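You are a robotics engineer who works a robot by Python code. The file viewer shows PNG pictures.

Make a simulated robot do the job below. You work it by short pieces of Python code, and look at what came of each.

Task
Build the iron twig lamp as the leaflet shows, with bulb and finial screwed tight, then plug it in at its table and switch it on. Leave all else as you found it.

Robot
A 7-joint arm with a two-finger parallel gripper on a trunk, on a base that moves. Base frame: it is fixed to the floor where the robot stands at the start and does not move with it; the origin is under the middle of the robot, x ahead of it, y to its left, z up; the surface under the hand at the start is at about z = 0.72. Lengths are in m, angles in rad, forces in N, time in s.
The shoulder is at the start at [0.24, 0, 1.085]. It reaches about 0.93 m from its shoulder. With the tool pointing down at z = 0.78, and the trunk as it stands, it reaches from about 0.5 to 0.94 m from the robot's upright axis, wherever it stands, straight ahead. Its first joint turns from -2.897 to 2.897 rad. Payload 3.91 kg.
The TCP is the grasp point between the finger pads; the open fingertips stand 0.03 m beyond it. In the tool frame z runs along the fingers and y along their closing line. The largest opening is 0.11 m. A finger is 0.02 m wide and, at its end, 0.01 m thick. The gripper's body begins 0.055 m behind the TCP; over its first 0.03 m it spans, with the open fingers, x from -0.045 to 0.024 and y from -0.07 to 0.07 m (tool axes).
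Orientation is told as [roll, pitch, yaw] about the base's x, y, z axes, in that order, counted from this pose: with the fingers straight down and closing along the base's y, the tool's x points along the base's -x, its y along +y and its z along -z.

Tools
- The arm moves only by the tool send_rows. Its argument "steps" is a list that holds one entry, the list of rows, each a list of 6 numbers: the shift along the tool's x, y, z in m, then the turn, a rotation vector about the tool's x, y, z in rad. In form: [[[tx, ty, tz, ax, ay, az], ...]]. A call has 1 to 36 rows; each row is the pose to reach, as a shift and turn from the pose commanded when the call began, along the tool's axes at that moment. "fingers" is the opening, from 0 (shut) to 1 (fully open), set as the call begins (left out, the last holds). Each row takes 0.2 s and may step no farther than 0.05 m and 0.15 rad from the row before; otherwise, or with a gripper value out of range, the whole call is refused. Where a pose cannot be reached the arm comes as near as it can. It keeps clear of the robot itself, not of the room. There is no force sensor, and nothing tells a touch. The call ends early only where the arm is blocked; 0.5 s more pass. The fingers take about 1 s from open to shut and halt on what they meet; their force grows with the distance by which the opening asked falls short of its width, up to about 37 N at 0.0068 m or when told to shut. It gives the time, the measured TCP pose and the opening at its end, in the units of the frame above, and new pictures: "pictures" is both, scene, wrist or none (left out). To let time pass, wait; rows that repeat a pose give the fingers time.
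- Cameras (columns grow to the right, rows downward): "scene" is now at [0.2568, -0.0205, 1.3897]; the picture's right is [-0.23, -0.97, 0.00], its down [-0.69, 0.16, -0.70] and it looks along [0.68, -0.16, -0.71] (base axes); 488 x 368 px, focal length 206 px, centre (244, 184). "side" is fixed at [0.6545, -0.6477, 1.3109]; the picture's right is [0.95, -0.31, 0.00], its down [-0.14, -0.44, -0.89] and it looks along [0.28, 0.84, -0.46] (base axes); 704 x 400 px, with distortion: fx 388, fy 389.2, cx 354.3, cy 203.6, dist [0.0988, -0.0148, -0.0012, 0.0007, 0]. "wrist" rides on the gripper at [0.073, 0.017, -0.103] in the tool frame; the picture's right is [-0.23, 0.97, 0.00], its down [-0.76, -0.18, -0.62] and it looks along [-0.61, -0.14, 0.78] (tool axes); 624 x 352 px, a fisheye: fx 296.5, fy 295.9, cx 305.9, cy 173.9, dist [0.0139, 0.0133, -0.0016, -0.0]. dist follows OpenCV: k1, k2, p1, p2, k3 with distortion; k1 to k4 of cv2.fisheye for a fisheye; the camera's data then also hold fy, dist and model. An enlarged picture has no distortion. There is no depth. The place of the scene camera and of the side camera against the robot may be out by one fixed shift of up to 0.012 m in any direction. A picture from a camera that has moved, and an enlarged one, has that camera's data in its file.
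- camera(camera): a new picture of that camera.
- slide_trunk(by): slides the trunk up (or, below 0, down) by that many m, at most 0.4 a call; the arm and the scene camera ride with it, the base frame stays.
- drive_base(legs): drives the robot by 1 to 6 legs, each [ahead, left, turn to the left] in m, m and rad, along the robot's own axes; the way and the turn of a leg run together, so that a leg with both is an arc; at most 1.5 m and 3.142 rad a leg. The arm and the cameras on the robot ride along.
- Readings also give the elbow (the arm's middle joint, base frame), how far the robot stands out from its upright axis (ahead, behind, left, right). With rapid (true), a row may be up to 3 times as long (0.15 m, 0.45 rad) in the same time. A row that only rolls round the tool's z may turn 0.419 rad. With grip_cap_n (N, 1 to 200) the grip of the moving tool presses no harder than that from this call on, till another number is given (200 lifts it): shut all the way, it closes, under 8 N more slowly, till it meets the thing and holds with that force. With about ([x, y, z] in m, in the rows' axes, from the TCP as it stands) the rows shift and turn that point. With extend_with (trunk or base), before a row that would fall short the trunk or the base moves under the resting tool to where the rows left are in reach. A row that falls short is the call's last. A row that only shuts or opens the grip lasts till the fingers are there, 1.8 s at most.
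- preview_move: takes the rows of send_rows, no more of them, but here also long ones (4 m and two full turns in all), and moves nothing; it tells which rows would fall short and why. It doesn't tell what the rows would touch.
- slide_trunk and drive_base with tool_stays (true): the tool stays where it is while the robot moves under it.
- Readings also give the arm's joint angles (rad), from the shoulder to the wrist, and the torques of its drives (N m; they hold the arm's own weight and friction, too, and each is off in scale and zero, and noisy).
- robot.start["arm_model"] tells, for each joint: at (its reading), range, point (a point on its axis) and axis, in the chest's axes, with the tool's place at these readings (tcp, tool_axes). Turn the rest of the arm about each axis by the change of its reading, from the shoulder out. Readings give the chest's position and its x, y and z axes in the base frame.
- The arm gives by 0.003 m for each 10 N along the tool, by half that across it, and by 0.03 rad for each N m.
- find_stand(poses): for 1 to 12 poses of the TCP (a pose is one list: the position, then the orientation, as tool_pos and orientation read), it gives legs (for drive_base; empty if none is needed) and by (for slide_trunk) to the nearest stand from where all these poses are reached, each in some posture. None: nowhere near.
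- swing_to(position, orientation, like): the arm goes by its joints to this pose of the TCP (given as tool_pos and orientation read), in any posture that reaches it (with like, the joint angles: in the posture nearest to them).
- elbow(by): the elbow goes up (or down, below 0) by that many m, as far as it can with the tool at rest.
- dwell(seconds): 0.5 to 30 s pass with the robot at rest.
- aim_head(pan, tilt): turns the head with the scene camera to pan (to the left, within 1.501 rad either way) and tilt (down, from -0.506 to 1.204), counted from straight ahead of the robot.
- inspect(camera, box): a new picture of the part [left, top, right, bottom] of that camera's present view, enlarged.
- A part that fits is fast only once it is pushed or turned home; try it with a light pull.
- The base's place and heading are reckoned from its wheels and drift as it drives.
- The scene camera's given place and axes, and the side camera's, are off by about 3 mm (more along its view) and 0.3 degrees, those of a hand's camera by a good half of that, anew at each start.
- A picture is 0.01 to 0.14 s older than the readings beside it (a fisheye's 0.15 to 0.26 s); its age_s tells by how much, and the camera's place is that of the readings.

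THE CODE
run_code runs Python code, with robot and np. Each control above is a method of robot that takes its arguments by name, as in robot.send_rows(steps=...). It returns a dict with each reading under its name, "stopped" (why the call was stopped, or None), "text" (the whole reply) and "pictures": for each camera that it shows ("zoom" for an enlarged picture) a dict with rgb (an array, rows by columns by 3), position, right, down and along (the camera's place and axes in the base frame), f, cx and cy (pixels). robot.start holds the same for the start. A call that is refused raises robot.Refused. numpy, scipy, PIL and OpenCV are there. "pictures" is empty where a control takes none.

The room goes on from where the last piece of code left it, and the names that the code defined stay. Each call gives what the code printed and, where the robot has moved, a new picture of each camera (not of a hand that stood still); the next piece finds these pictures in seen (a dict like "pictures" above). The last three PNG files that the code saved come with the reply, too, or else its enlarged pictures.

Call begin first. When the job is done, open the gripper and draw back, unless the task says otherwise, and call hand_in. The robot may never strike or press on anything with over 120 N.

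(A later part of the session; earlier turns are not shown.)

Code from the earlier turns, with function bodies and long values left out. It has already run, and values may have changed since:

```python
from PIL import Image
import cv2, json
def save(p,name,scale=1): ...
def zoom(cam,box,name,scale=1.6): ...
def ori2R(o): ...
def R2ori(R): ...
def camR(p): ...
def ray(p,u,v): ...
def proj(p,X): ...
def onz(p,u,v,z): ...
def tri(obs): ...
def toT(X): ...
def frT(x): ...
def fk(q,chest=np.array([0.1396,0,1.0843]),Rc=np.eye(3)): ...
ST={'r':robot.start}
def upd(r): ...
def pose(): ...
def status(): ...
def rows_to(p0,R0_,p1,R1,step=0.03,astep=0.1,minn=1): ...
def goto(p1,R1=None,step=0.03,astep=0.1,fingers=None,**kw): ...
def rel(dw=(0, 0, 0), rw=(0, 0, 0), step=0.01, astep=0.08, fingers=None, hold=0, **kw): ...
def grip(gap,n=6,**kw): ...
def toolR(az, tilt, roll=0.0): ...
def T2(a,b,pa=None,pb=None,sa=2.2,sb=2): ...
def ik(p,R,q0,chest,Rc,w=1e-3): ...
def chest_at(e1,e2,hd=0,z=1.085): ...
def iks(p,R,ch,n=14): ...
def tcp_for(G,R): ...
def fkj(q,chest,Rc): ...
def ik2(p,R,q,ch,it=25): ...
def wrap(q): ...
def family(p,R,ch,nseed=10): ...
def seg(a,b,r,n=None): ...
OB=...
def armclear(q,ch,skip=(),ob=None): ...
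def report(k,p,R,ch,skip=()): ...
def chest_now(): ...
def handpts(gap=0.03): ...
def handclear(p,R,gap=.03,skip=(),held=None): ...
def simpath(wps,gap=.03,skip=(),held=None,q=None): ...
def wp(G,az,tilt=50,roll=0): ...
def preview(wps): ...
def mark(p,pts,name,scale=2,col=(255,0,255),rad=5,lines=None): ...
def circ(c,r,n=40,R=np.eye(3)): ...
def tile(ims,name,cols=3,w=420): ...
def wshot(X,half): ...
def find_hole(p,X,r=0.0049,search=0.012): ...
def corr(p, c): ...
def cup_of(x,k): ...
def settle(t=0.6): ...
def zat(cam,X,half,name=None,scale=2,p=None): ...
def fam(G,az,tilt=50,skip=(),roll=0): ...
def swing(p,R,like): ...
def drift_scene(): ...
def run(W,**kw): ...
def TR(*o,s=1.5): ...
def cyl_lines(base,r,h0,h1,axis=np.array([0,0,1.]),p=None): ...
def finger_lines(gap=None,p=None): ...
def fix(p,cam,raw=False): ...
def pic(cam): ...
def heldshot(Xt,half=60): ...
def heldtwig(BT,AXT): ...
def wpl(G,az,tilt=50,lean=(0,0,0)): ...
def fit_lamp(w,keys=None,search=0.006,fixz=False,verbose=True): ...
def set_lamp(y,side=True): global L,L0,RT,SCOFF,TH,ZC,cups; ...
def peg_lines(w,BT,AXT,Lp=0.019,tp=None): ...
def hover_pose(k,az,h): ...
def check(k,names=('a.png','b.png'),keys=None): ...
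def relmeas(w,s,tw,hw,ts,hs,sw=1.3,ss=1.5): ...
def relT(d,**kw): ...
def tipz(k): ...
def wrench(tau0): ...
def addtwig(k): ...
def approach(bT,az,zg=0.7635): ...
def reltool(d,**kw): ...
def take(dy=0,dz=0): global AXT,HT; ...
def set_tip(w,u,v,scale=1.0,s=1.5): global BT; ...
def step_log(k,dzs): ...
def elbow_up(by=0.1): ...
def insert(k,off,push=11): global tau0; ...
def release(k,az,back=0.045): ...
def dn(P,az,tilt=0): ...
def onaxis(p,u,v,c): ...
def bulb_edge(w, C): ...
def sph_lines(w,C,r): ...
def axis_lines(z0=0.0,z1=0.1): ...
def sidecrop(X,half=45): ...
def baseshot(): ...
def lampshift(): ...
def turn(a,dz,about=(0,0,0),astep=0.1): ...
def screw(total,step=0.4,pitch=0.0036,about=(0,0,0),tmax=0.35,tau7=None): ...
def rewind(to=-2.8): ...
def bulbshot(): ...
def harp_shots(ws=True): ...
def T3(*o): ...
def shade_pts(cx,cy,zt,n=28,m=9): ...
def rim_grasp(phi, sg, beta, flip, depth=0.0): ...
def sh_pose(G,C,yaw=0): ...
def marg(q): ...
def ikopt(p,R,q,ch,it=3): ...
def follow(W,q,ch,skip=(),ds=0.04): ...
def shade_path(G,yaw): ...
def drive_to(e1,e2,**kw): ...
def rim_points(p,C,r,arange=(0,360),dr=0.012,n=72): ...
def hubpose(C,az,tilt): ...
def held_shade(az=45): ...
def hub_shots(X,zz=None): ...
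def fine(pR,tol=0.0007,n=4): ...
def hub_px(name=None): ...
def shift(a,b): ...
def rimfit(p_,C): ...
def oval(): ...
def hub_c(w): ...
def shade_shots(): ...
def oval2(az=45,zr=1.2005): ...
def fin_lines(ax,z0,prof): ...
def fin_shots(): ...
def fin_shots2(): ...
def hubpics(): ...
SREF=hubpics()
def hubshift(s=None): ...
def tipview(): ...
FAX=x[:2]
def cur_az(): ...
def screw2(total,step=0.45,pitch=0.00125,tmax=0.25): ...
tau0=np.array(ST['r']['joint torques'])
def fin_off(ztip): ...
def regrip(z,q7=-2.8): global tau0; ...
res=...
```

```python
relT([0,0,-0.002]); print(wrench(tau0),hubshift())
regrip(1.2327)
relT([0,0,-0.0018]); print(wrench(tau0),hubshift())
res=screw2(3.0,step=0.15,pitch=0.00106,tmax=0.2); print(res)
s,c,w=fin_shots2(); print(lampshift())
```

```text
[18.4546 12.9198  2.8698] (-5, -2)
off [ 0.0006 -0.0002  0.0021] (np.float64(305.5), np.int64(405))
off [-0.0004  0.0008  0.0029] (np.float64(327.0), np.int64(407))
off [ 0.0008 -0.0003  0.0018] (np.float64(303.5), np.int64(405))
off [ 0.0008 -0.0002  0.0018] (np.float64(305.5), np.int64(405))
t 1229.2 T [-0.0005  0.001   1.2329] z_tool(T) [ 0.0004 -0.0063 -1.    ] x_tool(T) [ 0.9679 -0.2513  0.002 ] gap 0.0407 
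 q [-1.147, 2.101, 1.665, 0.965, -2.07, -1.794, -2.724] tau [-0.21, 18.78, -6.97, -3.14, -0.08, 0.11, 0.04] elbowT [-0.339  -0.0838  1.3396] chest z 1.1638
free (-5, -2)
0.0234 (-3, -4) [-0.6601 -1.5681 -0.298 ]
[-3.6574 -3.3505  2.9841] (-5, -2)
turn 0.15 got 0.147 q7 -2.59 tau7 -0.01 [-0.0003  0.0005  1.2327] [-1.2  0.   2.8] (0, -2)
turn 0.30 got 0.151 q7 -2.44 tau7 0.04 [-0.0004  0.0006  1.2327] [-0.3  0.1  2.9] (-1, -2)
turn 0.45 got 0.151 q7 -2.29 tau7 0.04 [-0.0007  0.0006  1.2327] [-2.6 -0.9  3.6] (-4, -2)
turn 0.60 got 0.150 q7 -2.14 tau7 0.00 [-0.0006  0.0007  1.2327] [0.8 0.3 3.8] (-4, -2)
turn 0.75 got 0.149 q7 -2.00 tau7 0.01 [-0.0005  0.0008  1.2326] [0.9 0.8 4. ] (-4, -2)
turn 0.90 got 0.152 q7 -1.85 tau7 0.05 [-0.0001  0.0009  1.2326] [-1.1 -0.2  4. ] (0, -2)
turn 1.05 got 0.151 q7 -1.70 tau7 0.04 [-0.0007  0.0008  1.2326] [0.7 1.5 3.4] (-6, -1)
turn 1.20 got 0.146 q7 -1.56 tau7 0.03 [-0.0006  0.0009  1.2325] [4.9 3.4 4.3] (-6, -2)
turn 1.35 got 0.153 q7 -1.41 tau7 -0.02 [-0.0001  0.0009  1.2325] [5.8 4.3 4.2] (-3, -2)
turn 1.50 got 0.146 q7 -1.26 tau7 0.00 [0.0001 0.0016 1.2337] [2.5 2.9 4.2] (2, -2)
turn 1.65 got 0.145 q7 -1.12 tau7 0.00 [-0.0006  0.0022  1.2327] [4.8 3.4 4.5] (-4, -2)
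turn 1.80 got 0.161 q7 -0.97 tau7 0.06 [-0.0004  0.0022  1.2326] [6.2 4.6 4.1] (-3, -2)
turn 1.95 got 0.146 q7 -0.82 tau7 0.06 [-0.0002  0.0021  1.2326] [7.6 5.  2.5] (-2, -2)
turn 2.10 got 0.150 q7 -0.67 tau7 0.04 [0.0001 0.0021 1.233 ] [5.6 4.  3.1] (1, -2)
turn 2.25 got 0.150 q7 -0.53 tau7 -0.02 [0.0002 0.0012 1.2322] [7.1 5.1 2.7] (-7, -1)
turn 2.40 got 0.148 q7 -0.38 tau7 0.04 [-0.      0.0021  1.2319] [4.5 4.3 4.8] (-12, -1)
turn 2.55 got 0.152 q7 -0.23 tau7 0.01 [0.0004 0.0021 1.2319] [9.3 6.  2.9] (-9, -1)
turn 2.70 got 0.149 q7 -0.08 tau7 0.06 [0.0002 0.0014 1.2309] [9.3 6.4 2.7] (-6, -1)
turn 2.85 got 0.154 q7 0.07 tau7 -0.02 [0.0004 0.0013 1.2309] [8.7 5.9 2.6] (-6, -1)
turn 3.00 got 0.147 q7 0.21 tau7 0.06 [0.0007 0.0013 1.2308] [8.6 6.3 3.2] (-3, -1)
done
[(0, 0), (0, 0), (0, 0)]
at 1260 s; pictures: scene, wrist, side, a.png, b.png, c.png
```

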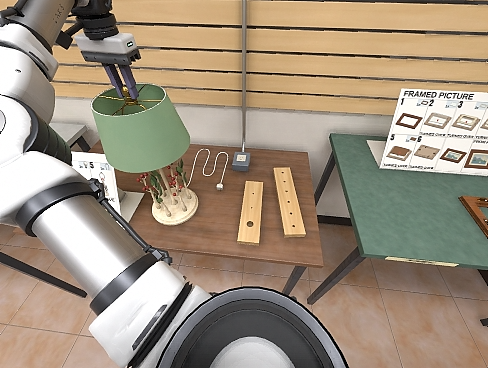

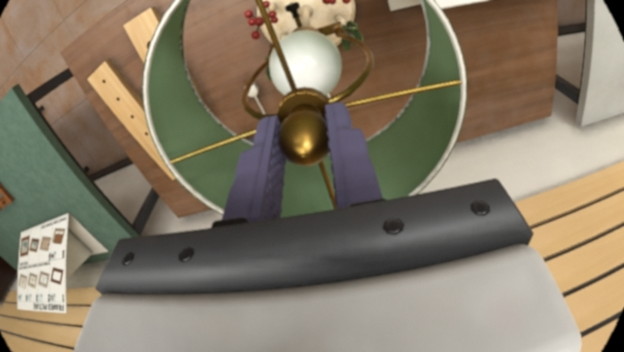

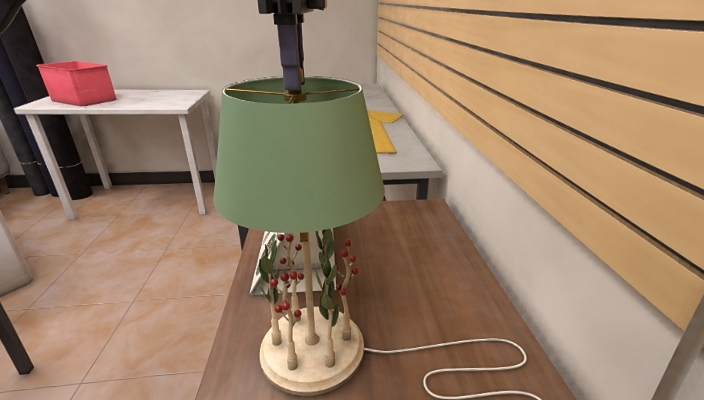

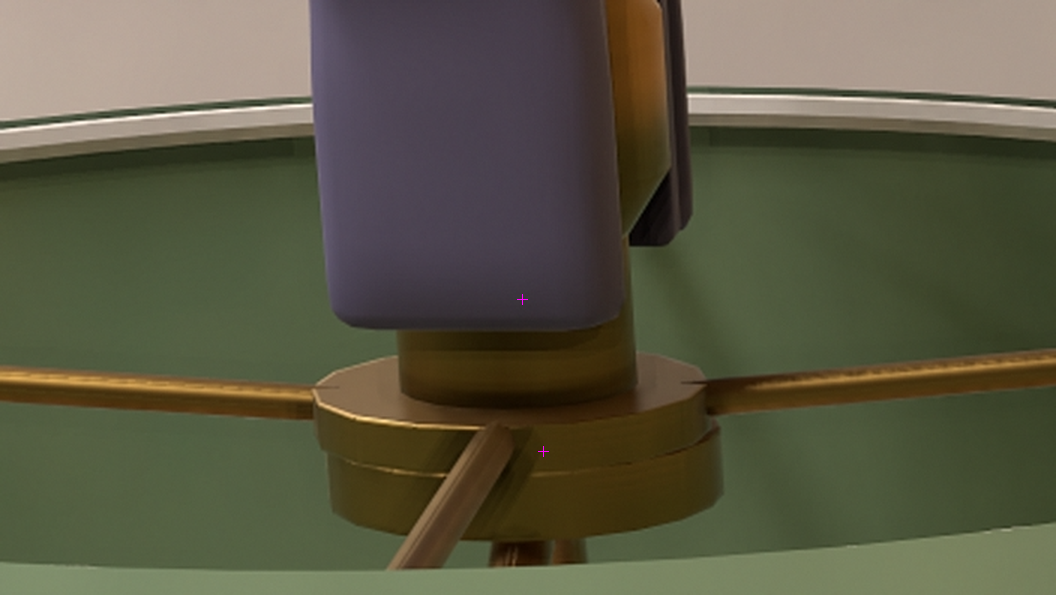

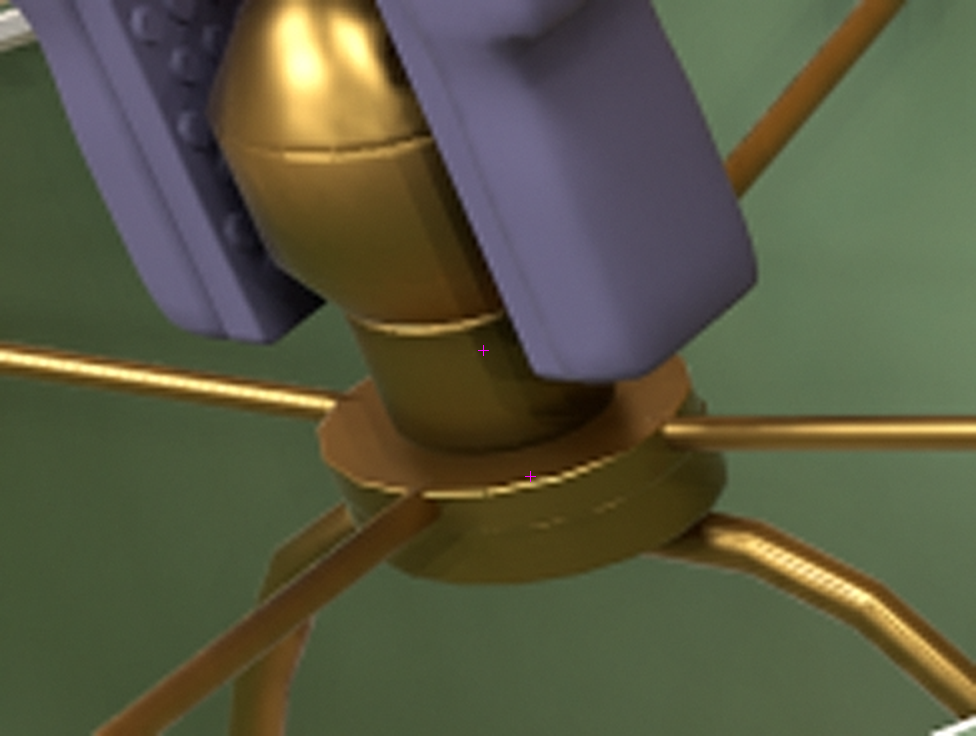

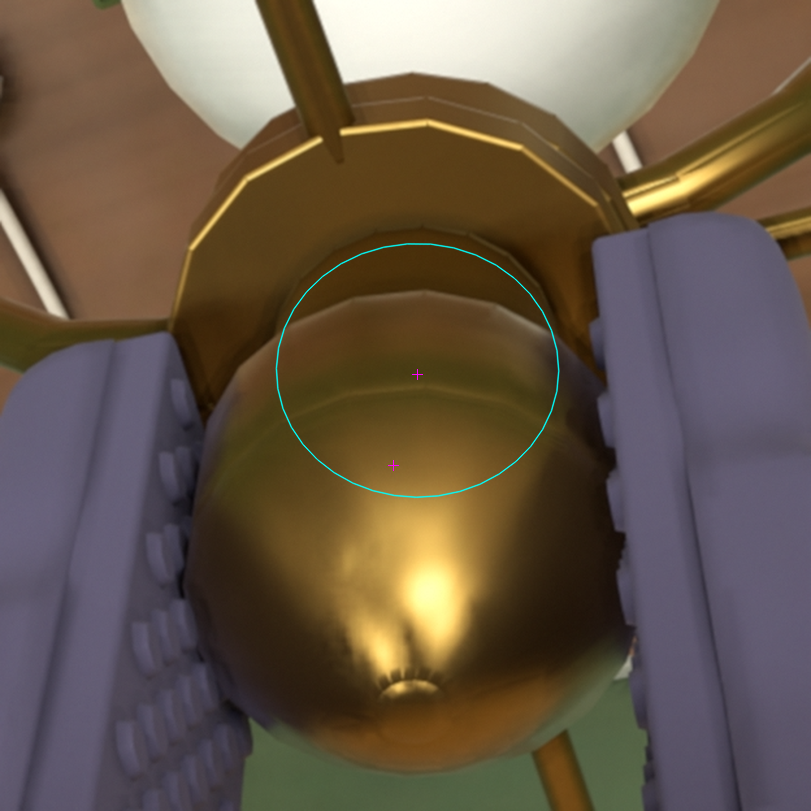

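```python
def shade_h():
    g=pic('side')['rgb'].astype(int); col=g[:,335:346].mean(1); gr=(col[:,1]-col[:,0]>4)&(col[:,1]-col[:,2]>12)
    ys=np.nonzero(gr[100:260])[0]+100; run_=ys[:np.argmax(np.r_[np.diff(ys),9]>1)+1]; return int(run_[-1])
print(shade_h())
for i in range(10):
    res=screw2(0.15,step=0.15,pitch=0.00106,tmax=0.2); print('   bottom row',shade_h())
    if res!='done': break
s,c,w=fin_shots2(); print(lampshift())
```

```text
223
turn 0.15 got 0.149 q7 0.37 tau7 0.01 [0.0007 0.0012 1.2308] [6.8 5.9 4.8] (-2, -1)
   bottom row 222
turn 0.15 got 0.154 q7 0.52 tau7 0.02 [0.0001 0.001  1.2308] [11.7  8.1  3.4] (-8, -1)
   bottom row 222
turn 0.15 got 0.150 q7 0.66 tau7 0.07 [0.     0.001  1.2308] [10.1  7.2  3. ] (-9, -1)
   bottom row 222
turn 0.15 got 0.143 q7 0.81 tau7 0.16 [0.0003 0.0017 1.2308] [12.9  8.1  4.4] (-1, -3)
   bottom row 221
turn 0.15 got 0.140 q7 0.95 tau7 0.34 [0.0008 0.0021 1.2309] [10.9  8.1  4.1] (3, -1)
   bottom row 220
[(0, 0), (0, 0), (0, 0)]
at 1267 s; pictures: scene, wrist, side, a.png, b.png, c.png
```

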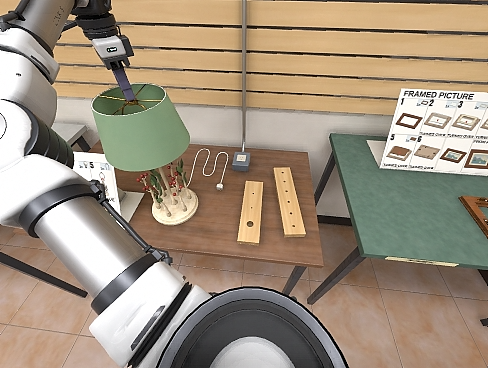

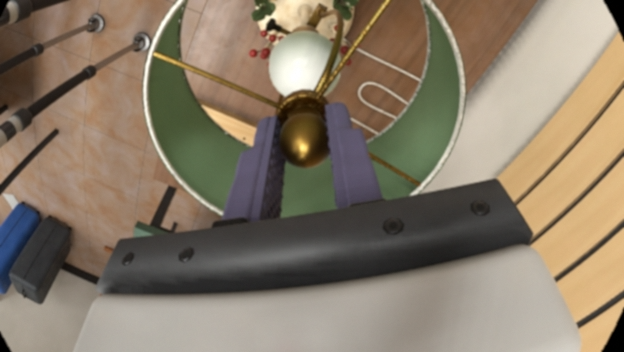

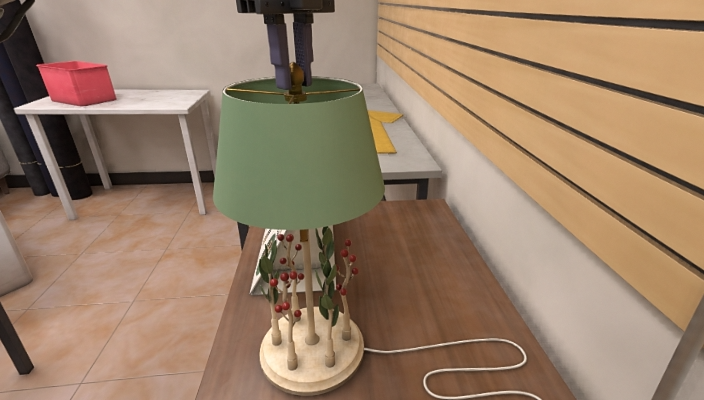

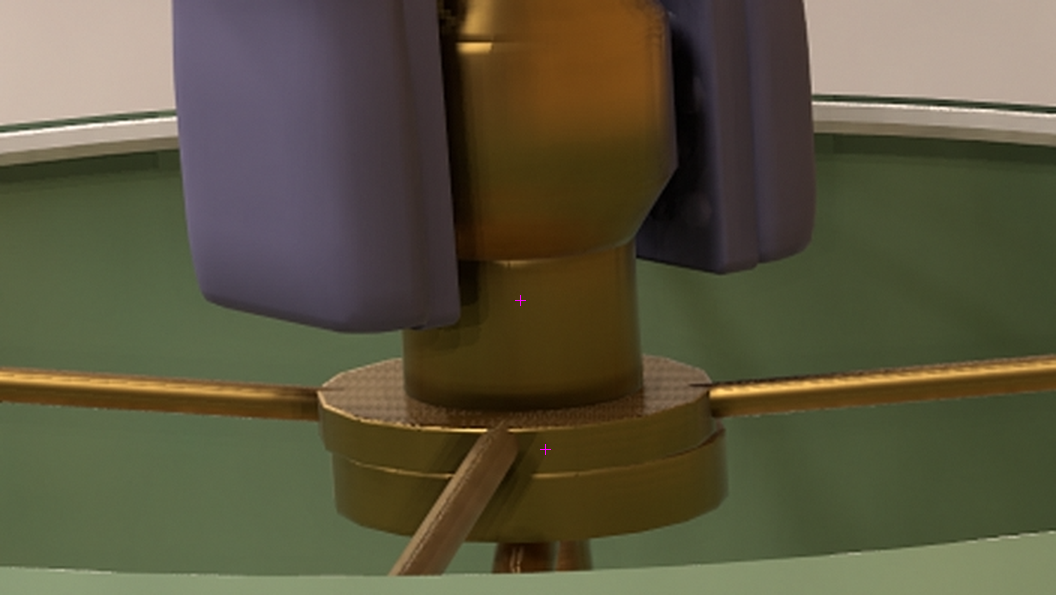

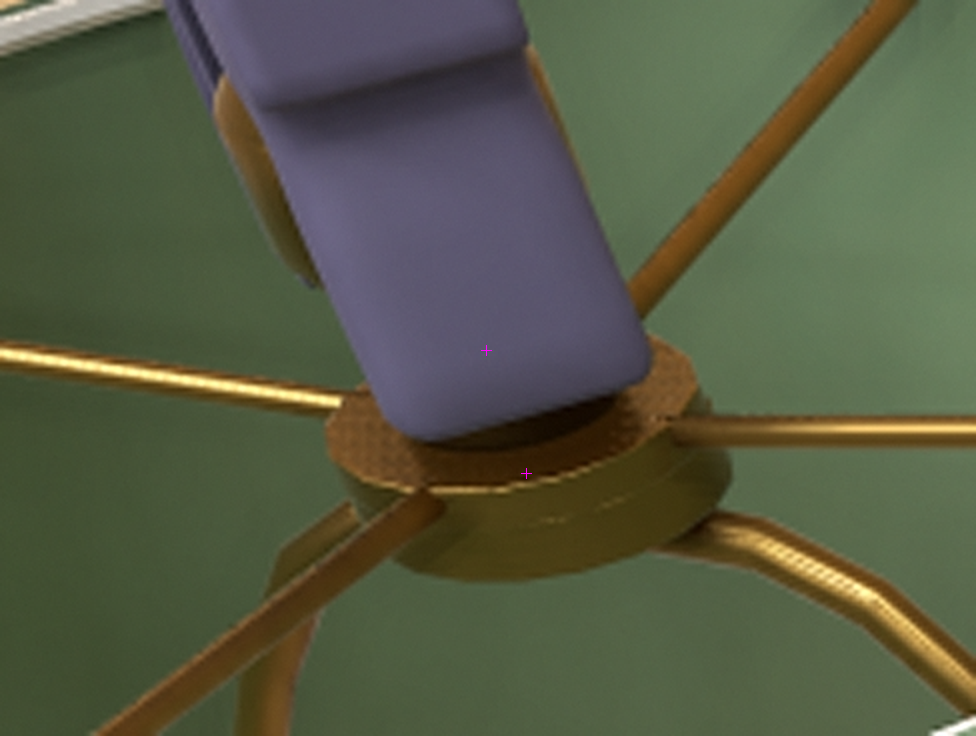

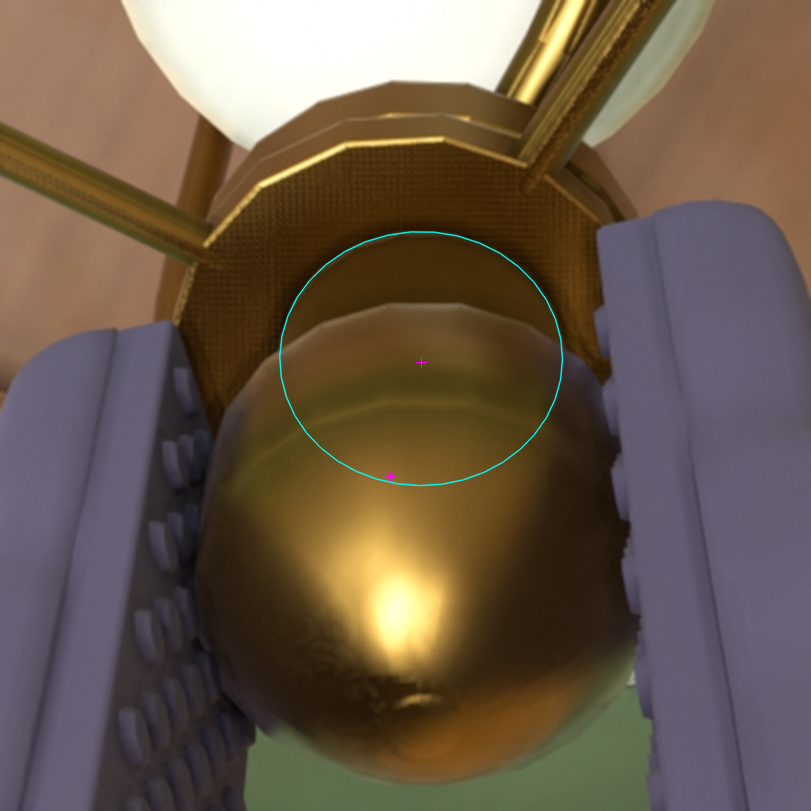

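```python
for i in range(8):
    res=screw2(0.055,step=0.055,pitch=0.00106,tmax=0.55); ls=lampshift(); print('   bottom row',shade_h(),ls)
    if res!='done' or max(abs(x_) for l_ in ls for x_ in l_)>2: break
s,c,w=fin_shots2()
```

```text
turn 0.06 got 0.061 q7 1.00 tau7 0.27 [0.0006 0.0021 1.2309] [12.9  9.4  2.7] (0, -1)
   bottom row 221 [(0, 0), (0, 0), (0, 0)]
turn 0.06 got 0.054 q7 1.06 tau7 0.17 [0.0005 0.0015 1.233 ] [14.3 10.   3.4] (2, -1)
   bottom row 222 [(0, 0), (0, 0), (0, 0)]
turn 0.06 got 0.055 q7 1.12 tau7 0.15 [-0.0013  0.0017  1.2307] [9.9 8.2 2.6] (-2, -1)
   bottom row 222 [(0, 0), (0, 0), (0, 0)]
turn 0.06 got 0.057 q7 1.18 tau7 0.19 [0.0012 0.0024 1.2316] [13.6 10.3  2.9] (5, -1)
   bottom row 223 [(0, 0), (0, 0), (0, 0)]
turn 0.06 got 0.054 q7 1.23 tau7 0.29 [0.0008 0.0021 1.2315] [17.9 12.3  3.6] (-2, -1)
   bottom row 223 [(0, 0), (0, 0), (0, 0)]
turn 0.06 got 0.056 q7 1.29 tau7 0.27 [0.0016 0.0022 1.2316] [14.3 11.2  0.7] (4, -2)
   bottom row 229 [(0, 0), (0, 0), (0, 0)]
turn 0.06 got 0.051 q7 1.34 tau7 0.25 [0.0015 0.0021 1.2318] [13.4 10.   0.7] (0, -2)
   bottom row 236 [(0, 0), (0, 0), (0, 0)]
turn 0.06 got 0.061 q7 1.40 tau7 0.17 [0.0011 0.0022 1.2317] [10.5  9.   2.2] (-2, -2)
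   bottom row 235 [(0, 0), (0, 0), (0, 0)]
at 1275 s; pictures: scene, wrist, side, a.png, b.png, c.png
```

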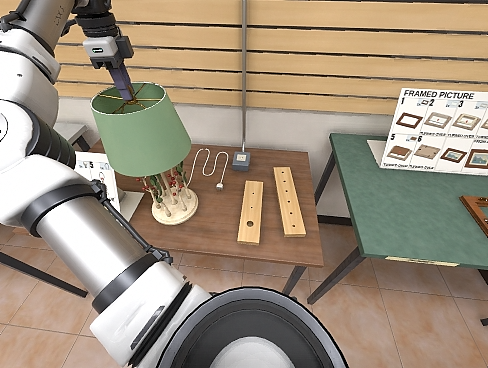

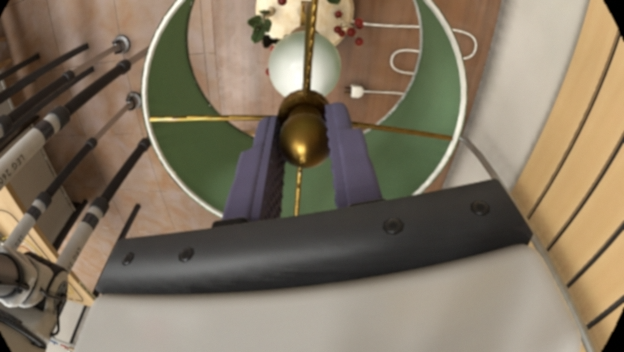

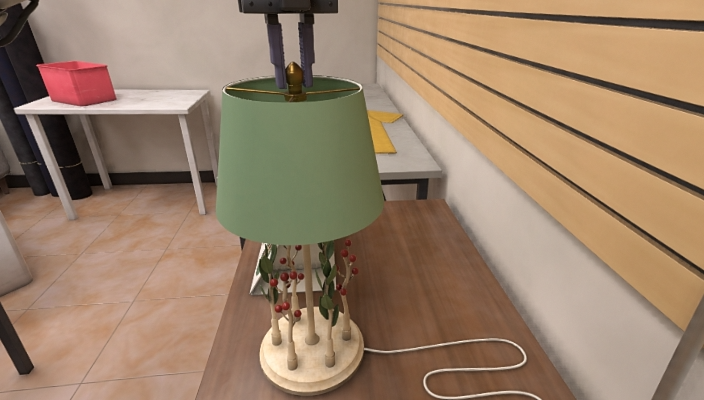

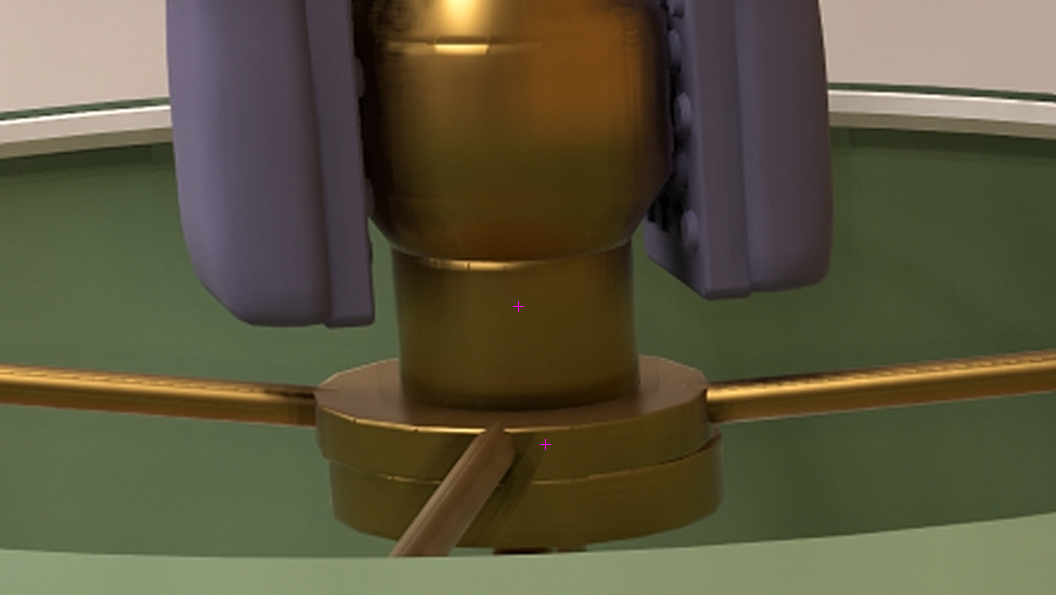

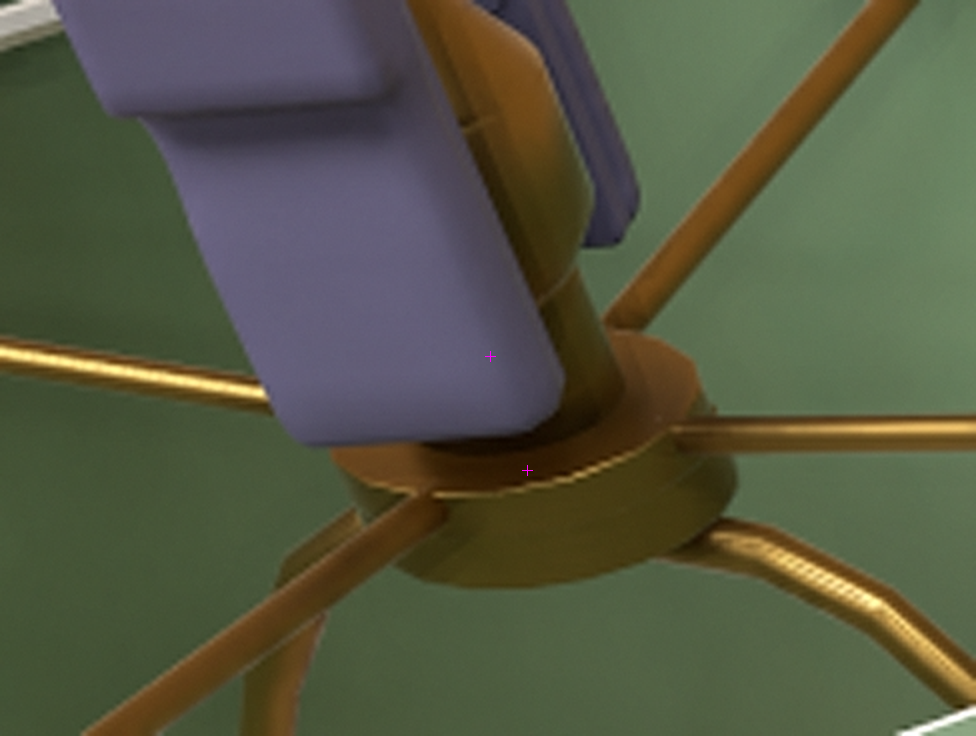

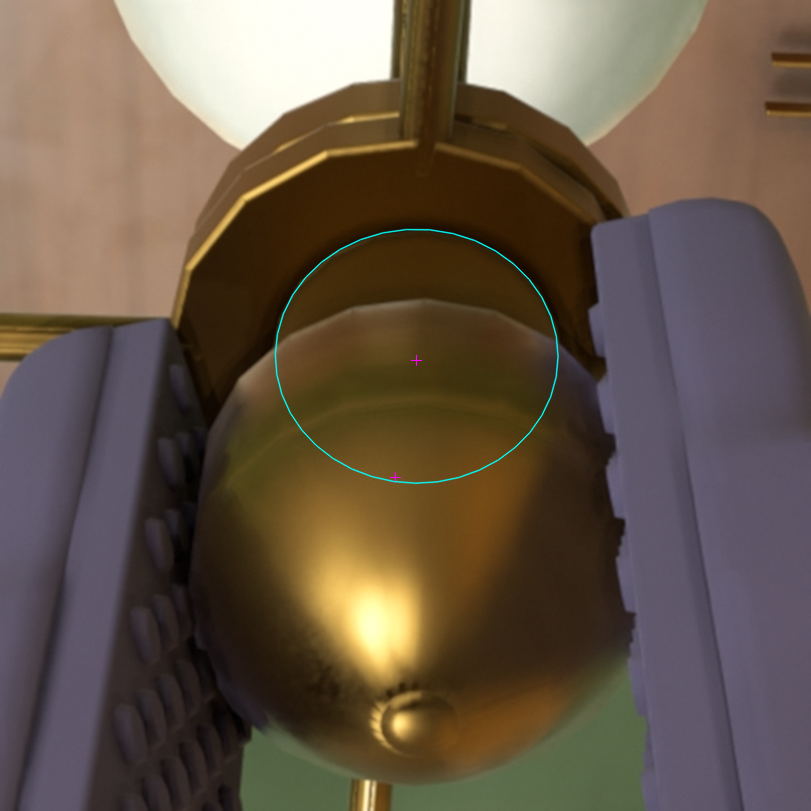

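```python
def facets():
    p,R=pose(); return zat('wrist',p+R@np.array([0,0,0.02]),32)
ims=[facets()]
for i in range(3):
    r=turn(0.05,0,(0,0,0.03)); print(r['joint torques'][6],ST['r']['joint torques'][6],ST['r']['joint angles'][6],shade_h(),wrench(tau0)); ims.append(facets())
def enh(a): 
    g=a.astype(np.float32)/255; return (np.clip(g**0.6*1.2,0,1)*255).astype(np.uint8)
Image.fromarray(np.vstack([cv2.resize(enh(x['rgb'][60:230]),None,fx=1.7,fy=1.7,interpolation=cv2.INTER_CUBIC) for x in ims])).save('a.png')
Image.fromarray(np.hstack([x['rgb'] for x in (ims[0],ims[-1])])).save('b.png')
```

```text
0.14 0.13 1.443 233 [14.9494 10.1779  3.1862]
0.3 0.19 1.491 236 [15.074  10.1324  1.4009]
0.31 0.25 1.541 237 [15.0802 11.1094  0.7894]
at 1278 s; pictures: scene, wrist, side, a.png, b.png
```

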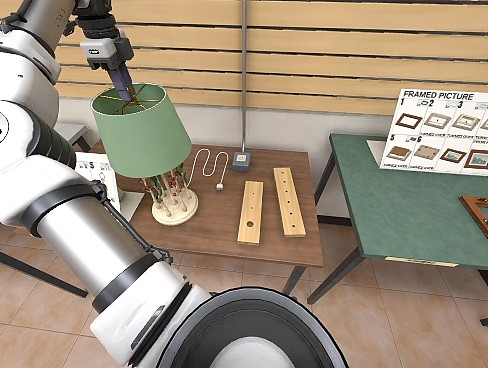

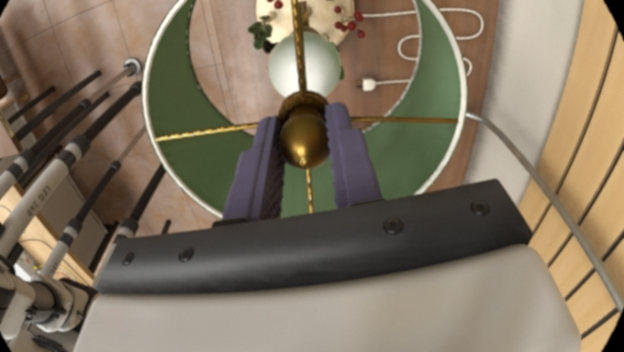

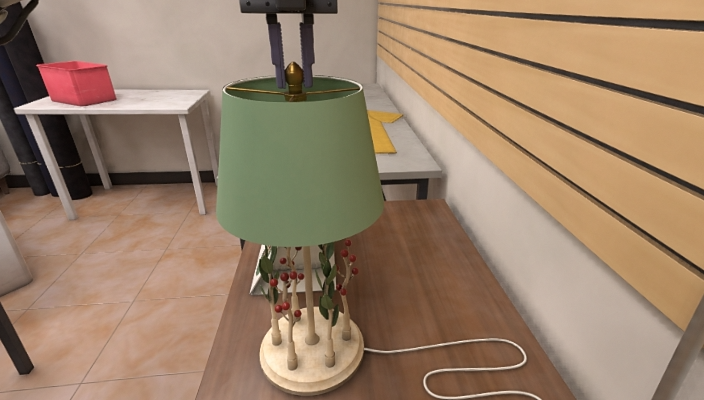

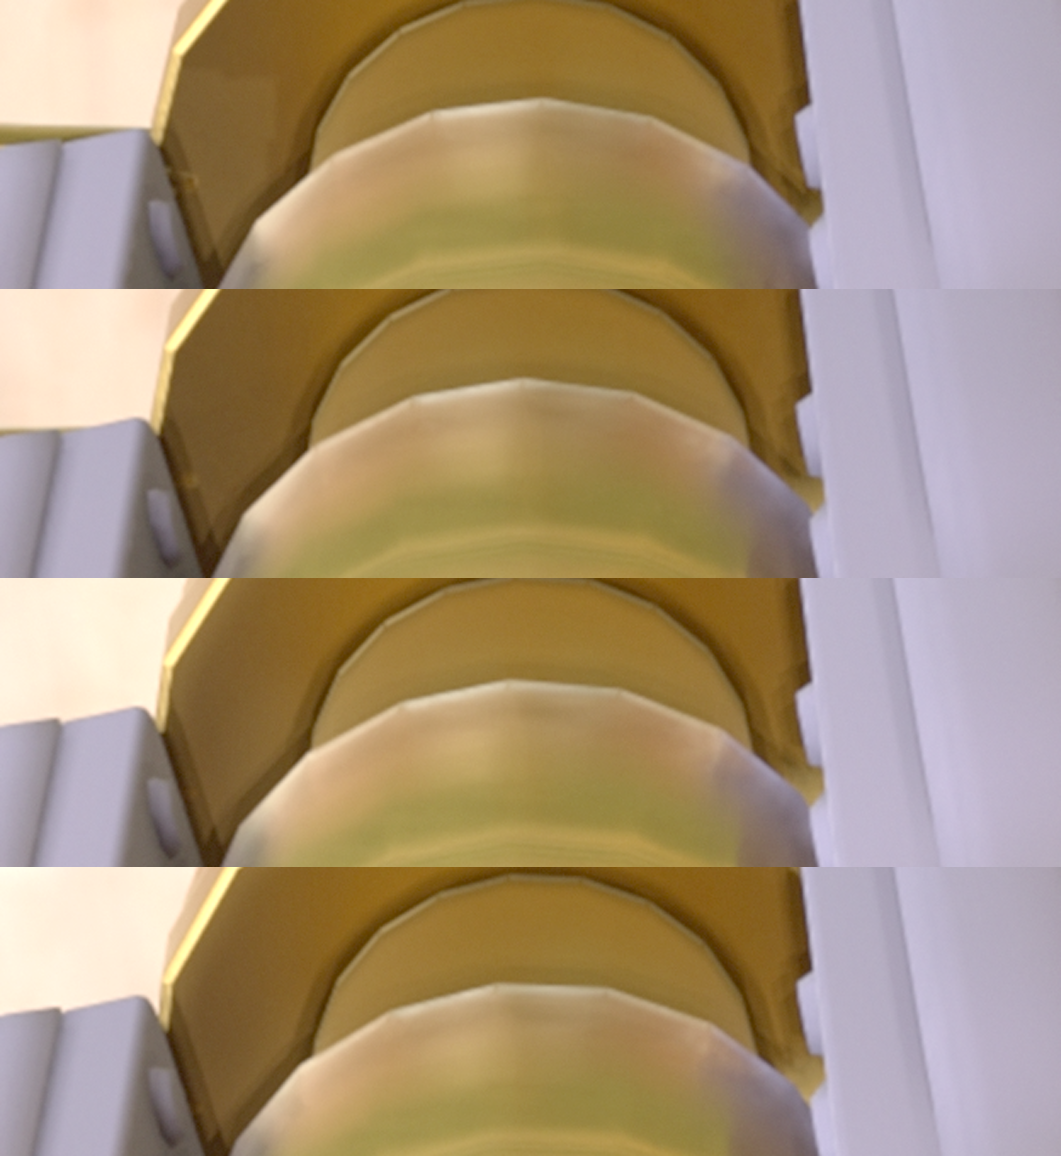

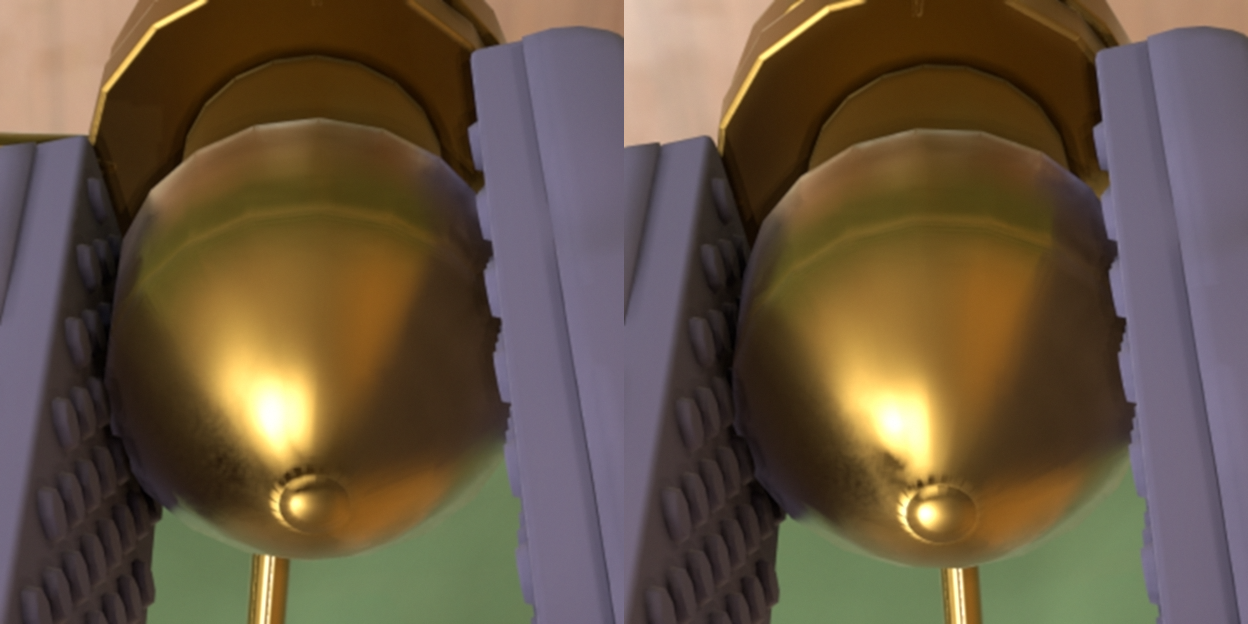

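```python
FBOX=[278,60,312,106]
def finpic(): return robot.inspect(camera='side',box=[262,66,326,102])['pictures']['zoom']
regrip(1.2312,q7=1.2)
ims=[facets()]
for i in range(3):
    r=turn(0.1,0,(0,0,0.03)); print(r['joint torques'][6],ST['r']['joint torques'][6],ST['r']['joint angles'][6],shade_h(),wrench(tau0),hubshift()); ims.append(facets())
Image.fromarray(np.vstack([cv2.resize(enh(x['rgb'][60:230]),None,fx=1.7,fy=1.7,interpolation=cv2.INTER_CUBIC) for x in ims])).save('a.png')
print(lampshift())
```

```text
off [-0.0016  0.002   0.0014] (np.float64(351.5), np.int64(435))
off [-0.0003  0.0005  0.0006] (np.float64(321.5), np.int64(430))
off [ 0.0001 -0.0003  0.0005] (np.float64(306.0), np.int64(429))
t 1285.8 T [0.0016 0.001  1.2297] z_tool(T) [ 0.0018  0.0031 -1.    ] x_tool(T) [-0.4532  0.8914  0.002 ] gap 0.0406 
 q [-1.141, 1.939, 1.368, 0.986, -1.78, -1.932, 1.192] tau [-0.42, 19.36, -6.74, -1.63, -0.03, 0.1, -0.04] elbowT [-0.3269 -0.0694  1.2975] chest z 1.1635
free (-6, -5)
0.0234 (-5, -8) [-0.8374  0.5672 -0.062 ]
0.28 0.33 1.279 237 [ 4.4395  3.801  -0.6107] (-5, -9)
0.16 0.2 1.382 237 [0.646  1.4526 0.1158] (-5, -9)
0.28 0.2 1.482 237 [ 2.5507  2.591  -0.8451] (2, -5)
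[(0, 0), (0, 0), (0, 0)]
at 1293 s; pictures: scene, wrist, side, a.png
```

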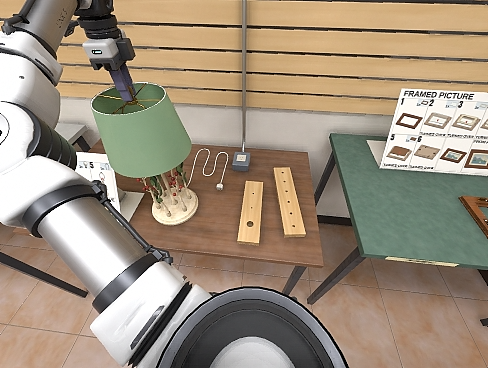

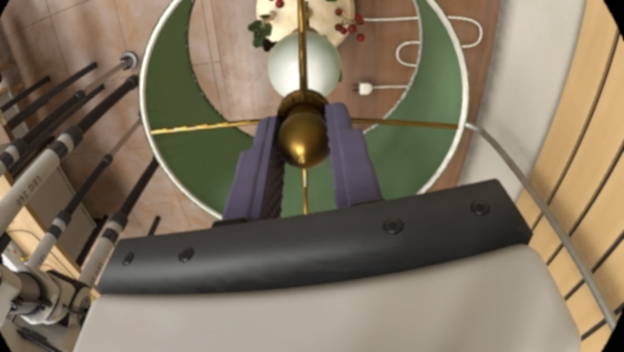

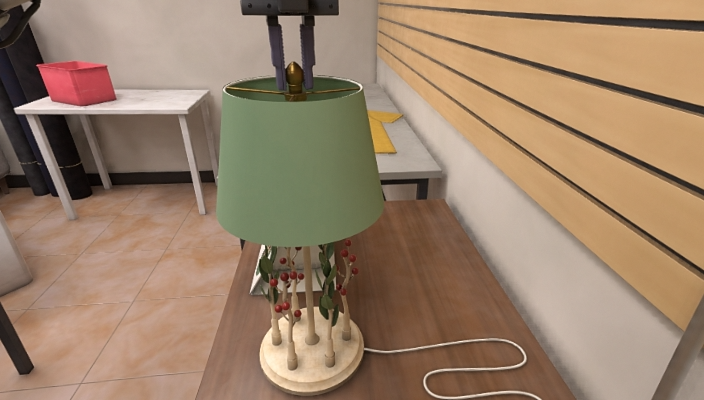

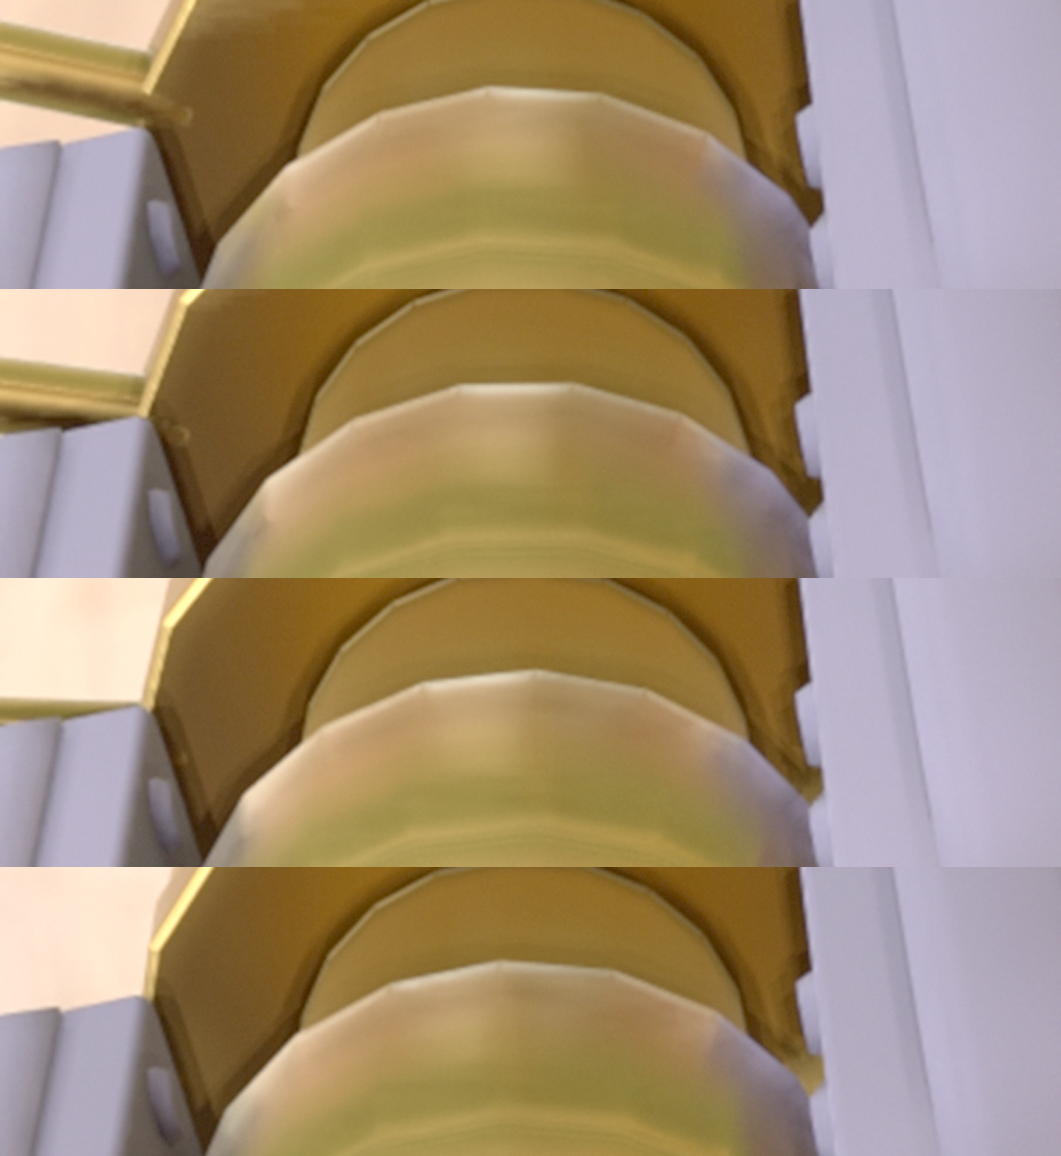

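```python
turn(-0.012,0,(0,0,0.03))
for i in range(4):
    relT([0,0,-0.0012]); F=wrench(tau0); print(toT(pose()[0]),F,hubshift(),shade_h())
    if F[2]>6: break
for i in range(8):
    relT([0,0,0.0008]); F=wrench(tau0); print(toT(pose()[0]),F,hubshift(),shade_h())
    if F[2]<0.9: break
settle(2); print(shade_h())
grip(0.042,6); settle(); s=hubpics(); print('free',hubshift(s),shade_h(),lampshift())
Image.fromarray(np.vstack([SREF['rgb'],s['rgb']])).resize((1056,1191),Image.LANCZOS).save('a.png')
```

```text
[0.0002 0.0007 1.2286] [1.3846 2.0564 2.135 ] (-7, -1) 235
[0.0001 0.0007 1.2285] [2.7876 2.9274 3.4364] (-7, -1) 231
[-0.0001  0.0007  1.2284] [4.2985 3.5721 5.7932] (-7, -1) 226
[0.0003 0.0007 1.2283] [4.663  4.9987 7.9548] (-1, -1) 220
[0.0003 0.0007 1.2283] [4.3347 4.5697 7.3849] (-1, -1) 220
[0.0001 0.0006 1.2283] [2.531  2.361  3.8702] (-3, -1) 220
[0.0001 0.0006 1.2283] [3.3656 2.6704 3.6893] (-3, -1) 220
[0.0002 0.0006 1.2283] [1.7154 1.7551 1.9577] (-3, -1) 221
[0.0014 0.0012 1.2295] [ 1.4591  1.8579 -2.138 ] (-2, -6) 237
237
free (-6, -5) 237 [(0, 0), (0, 0), (0, 0)]
at 1308 s; pictures: scene, wrist, side, a.png
```

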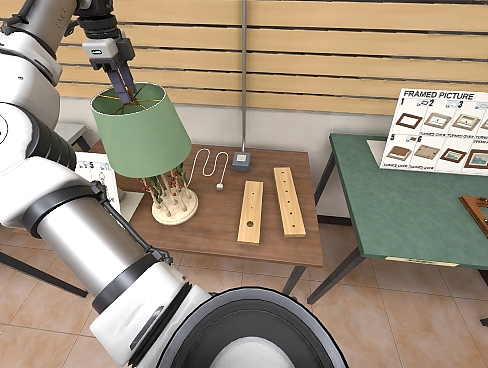

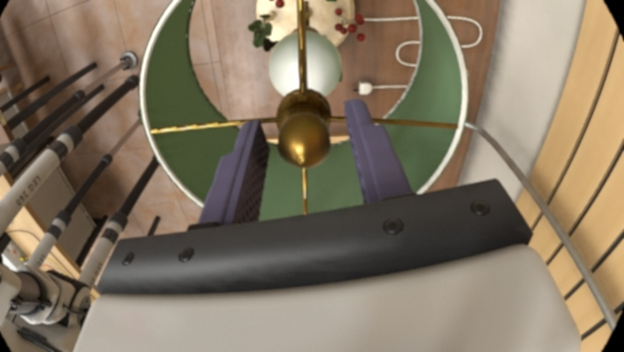

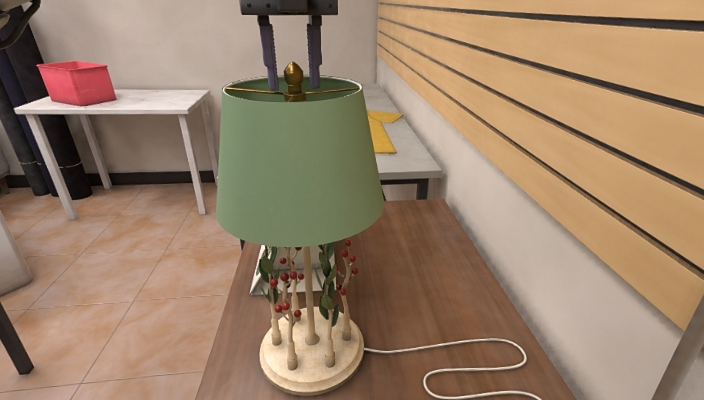

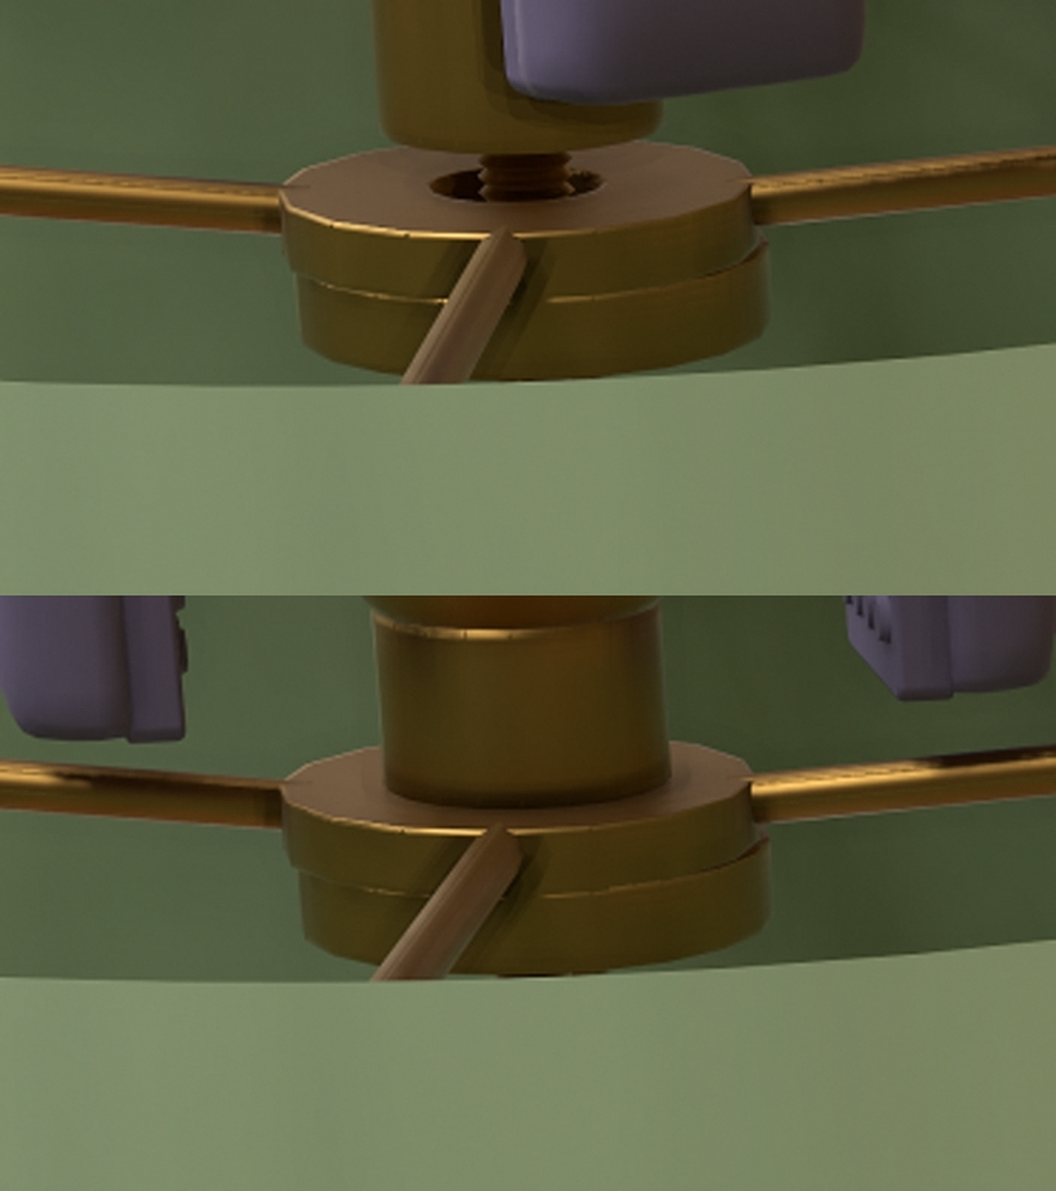

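```python
relT([0,0,0.018],step=0.006); elbow_up(0.03)
az0=cur_az(); print(az0)
OB['fin']=np.array([[0,0,1.219,.013],[0,0,1.205,.009]])
W=[dn([0.012,-0.06,1.25],az0),dn([0.0,-0.24,1.255],-45),dn([0.0,-0.30,1.20],-20),dn([0.09,-0.33,1.0],0),dn([0.135,-0.325,0.80],0)]
simpath(W,0.042); r=preview(W)
if 'every row is in reach' in r['text']:
    run(W[:1],step=0.012); run(W[1:])
    PL=frT([0.115,-0.17,0.73])
    g1=zat('wrist',PL,36); mark(g1,[PL],'a.png',1.5)
    c=zat('scene',frT([0.293,-0.25,0.767]),14,'b.png',2)
```

```text
t 1311.0 T [0.0006 0.0001 1.246 ] z_tool(T) [-0.0002  0.001  -1.    ] x_tool(T) [-0.1804  0.9836  0.001 ] gap 0.0427 
 q [-1.127, 2.072, 1.573, 0.929, -1.984, -1.861, 1.541] tau [-0.37, 18.65, -6.64, -3.12, 0.03, 0.1, -0.02] elbowT [-0.3302 -0.0808  1.3364] chest z 1.163
arm clear 0.106 harp
-79.60876104190557
wp [ 0.012 -0.06   1.25 ] True arm 0.082 fin hand 0.007 fin lim 0.07 j2 [-1.12  2.1   1.54  1.07 -2.03 -1.84  1.38] elb [-0.33 -0.09  1.34]
wp [ 0.    -0.24   1.255] True arm 0.104 fin hand 0.015 shade lim -0.10 j2 [-1.08  2.26  1.52  1.43 -2.25 -1.69  0.38] elb [-0.34 -0.13  1.39]
wp [-0.  -0.3  1.2] True arm 0.175 shade hand 0.134 shade lim -0.14 j2 [-1.01  2.31  1.63  1.59 -2.31 -1.51 -0.17] elb [-0.33 -0.14  1.4 ]
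wp [ 0.09 -0.33  1.  ] True arm 0.122 shade hand 0.147 shade lim -0.13 j2 [-0.67  2.02  2.01  1.44 -2.1  -1.24 -0.56] elb [-0.22 -0.17  1.31]
wp [ 0.135 -0.325  0.8  ] True arm 0.089 shade hand 0.049 table lim 0.18 j2 [-0.49  1.64  2.19  1.1  -1.95 -1.07 -0.48] elb [-0.17 -0.21  1.17]
every row is in reach
t 1313.2 T [ 0.0119 -0.0599  1.2494] z_tool(T) [-0.0002  0.001  -1.    ] x_tool(T) [-0.1804  0.9836  0.001 ] gap 0.0427 
 q [-1.121, 2.094, 1.536, 1.07, -2.025, -1.84, 1.382] tau [-0.19, 18.1, -7.2, -3.44, 0.0, 0.04, -0.01] elbowT [-0.3325 -0.0893  1.3446] chest z 1.1634
arm clear 0.096 fin
t 1321.1 T [ 0.1326 -0.3251  0.7981] z_tool(T) [ 0.001  0.005 -1.   ] x_tool(T) [-1.      0.0004 -0.001 ] gap 0.0427 
 q [-0.578, 1.475, 1.89, 1.108, -1.625, -1.244, -0.524] tau [0.01, 20.57, -7.46, -0.89, -0.02, 0.06, -0.02] elbowT [-0.1793 -0.1859  1.118 ] chest z 1.1623
arm clear 0.071 shade
at 1321 s; pictures: scene, wrist, side, a.png, b.png
```

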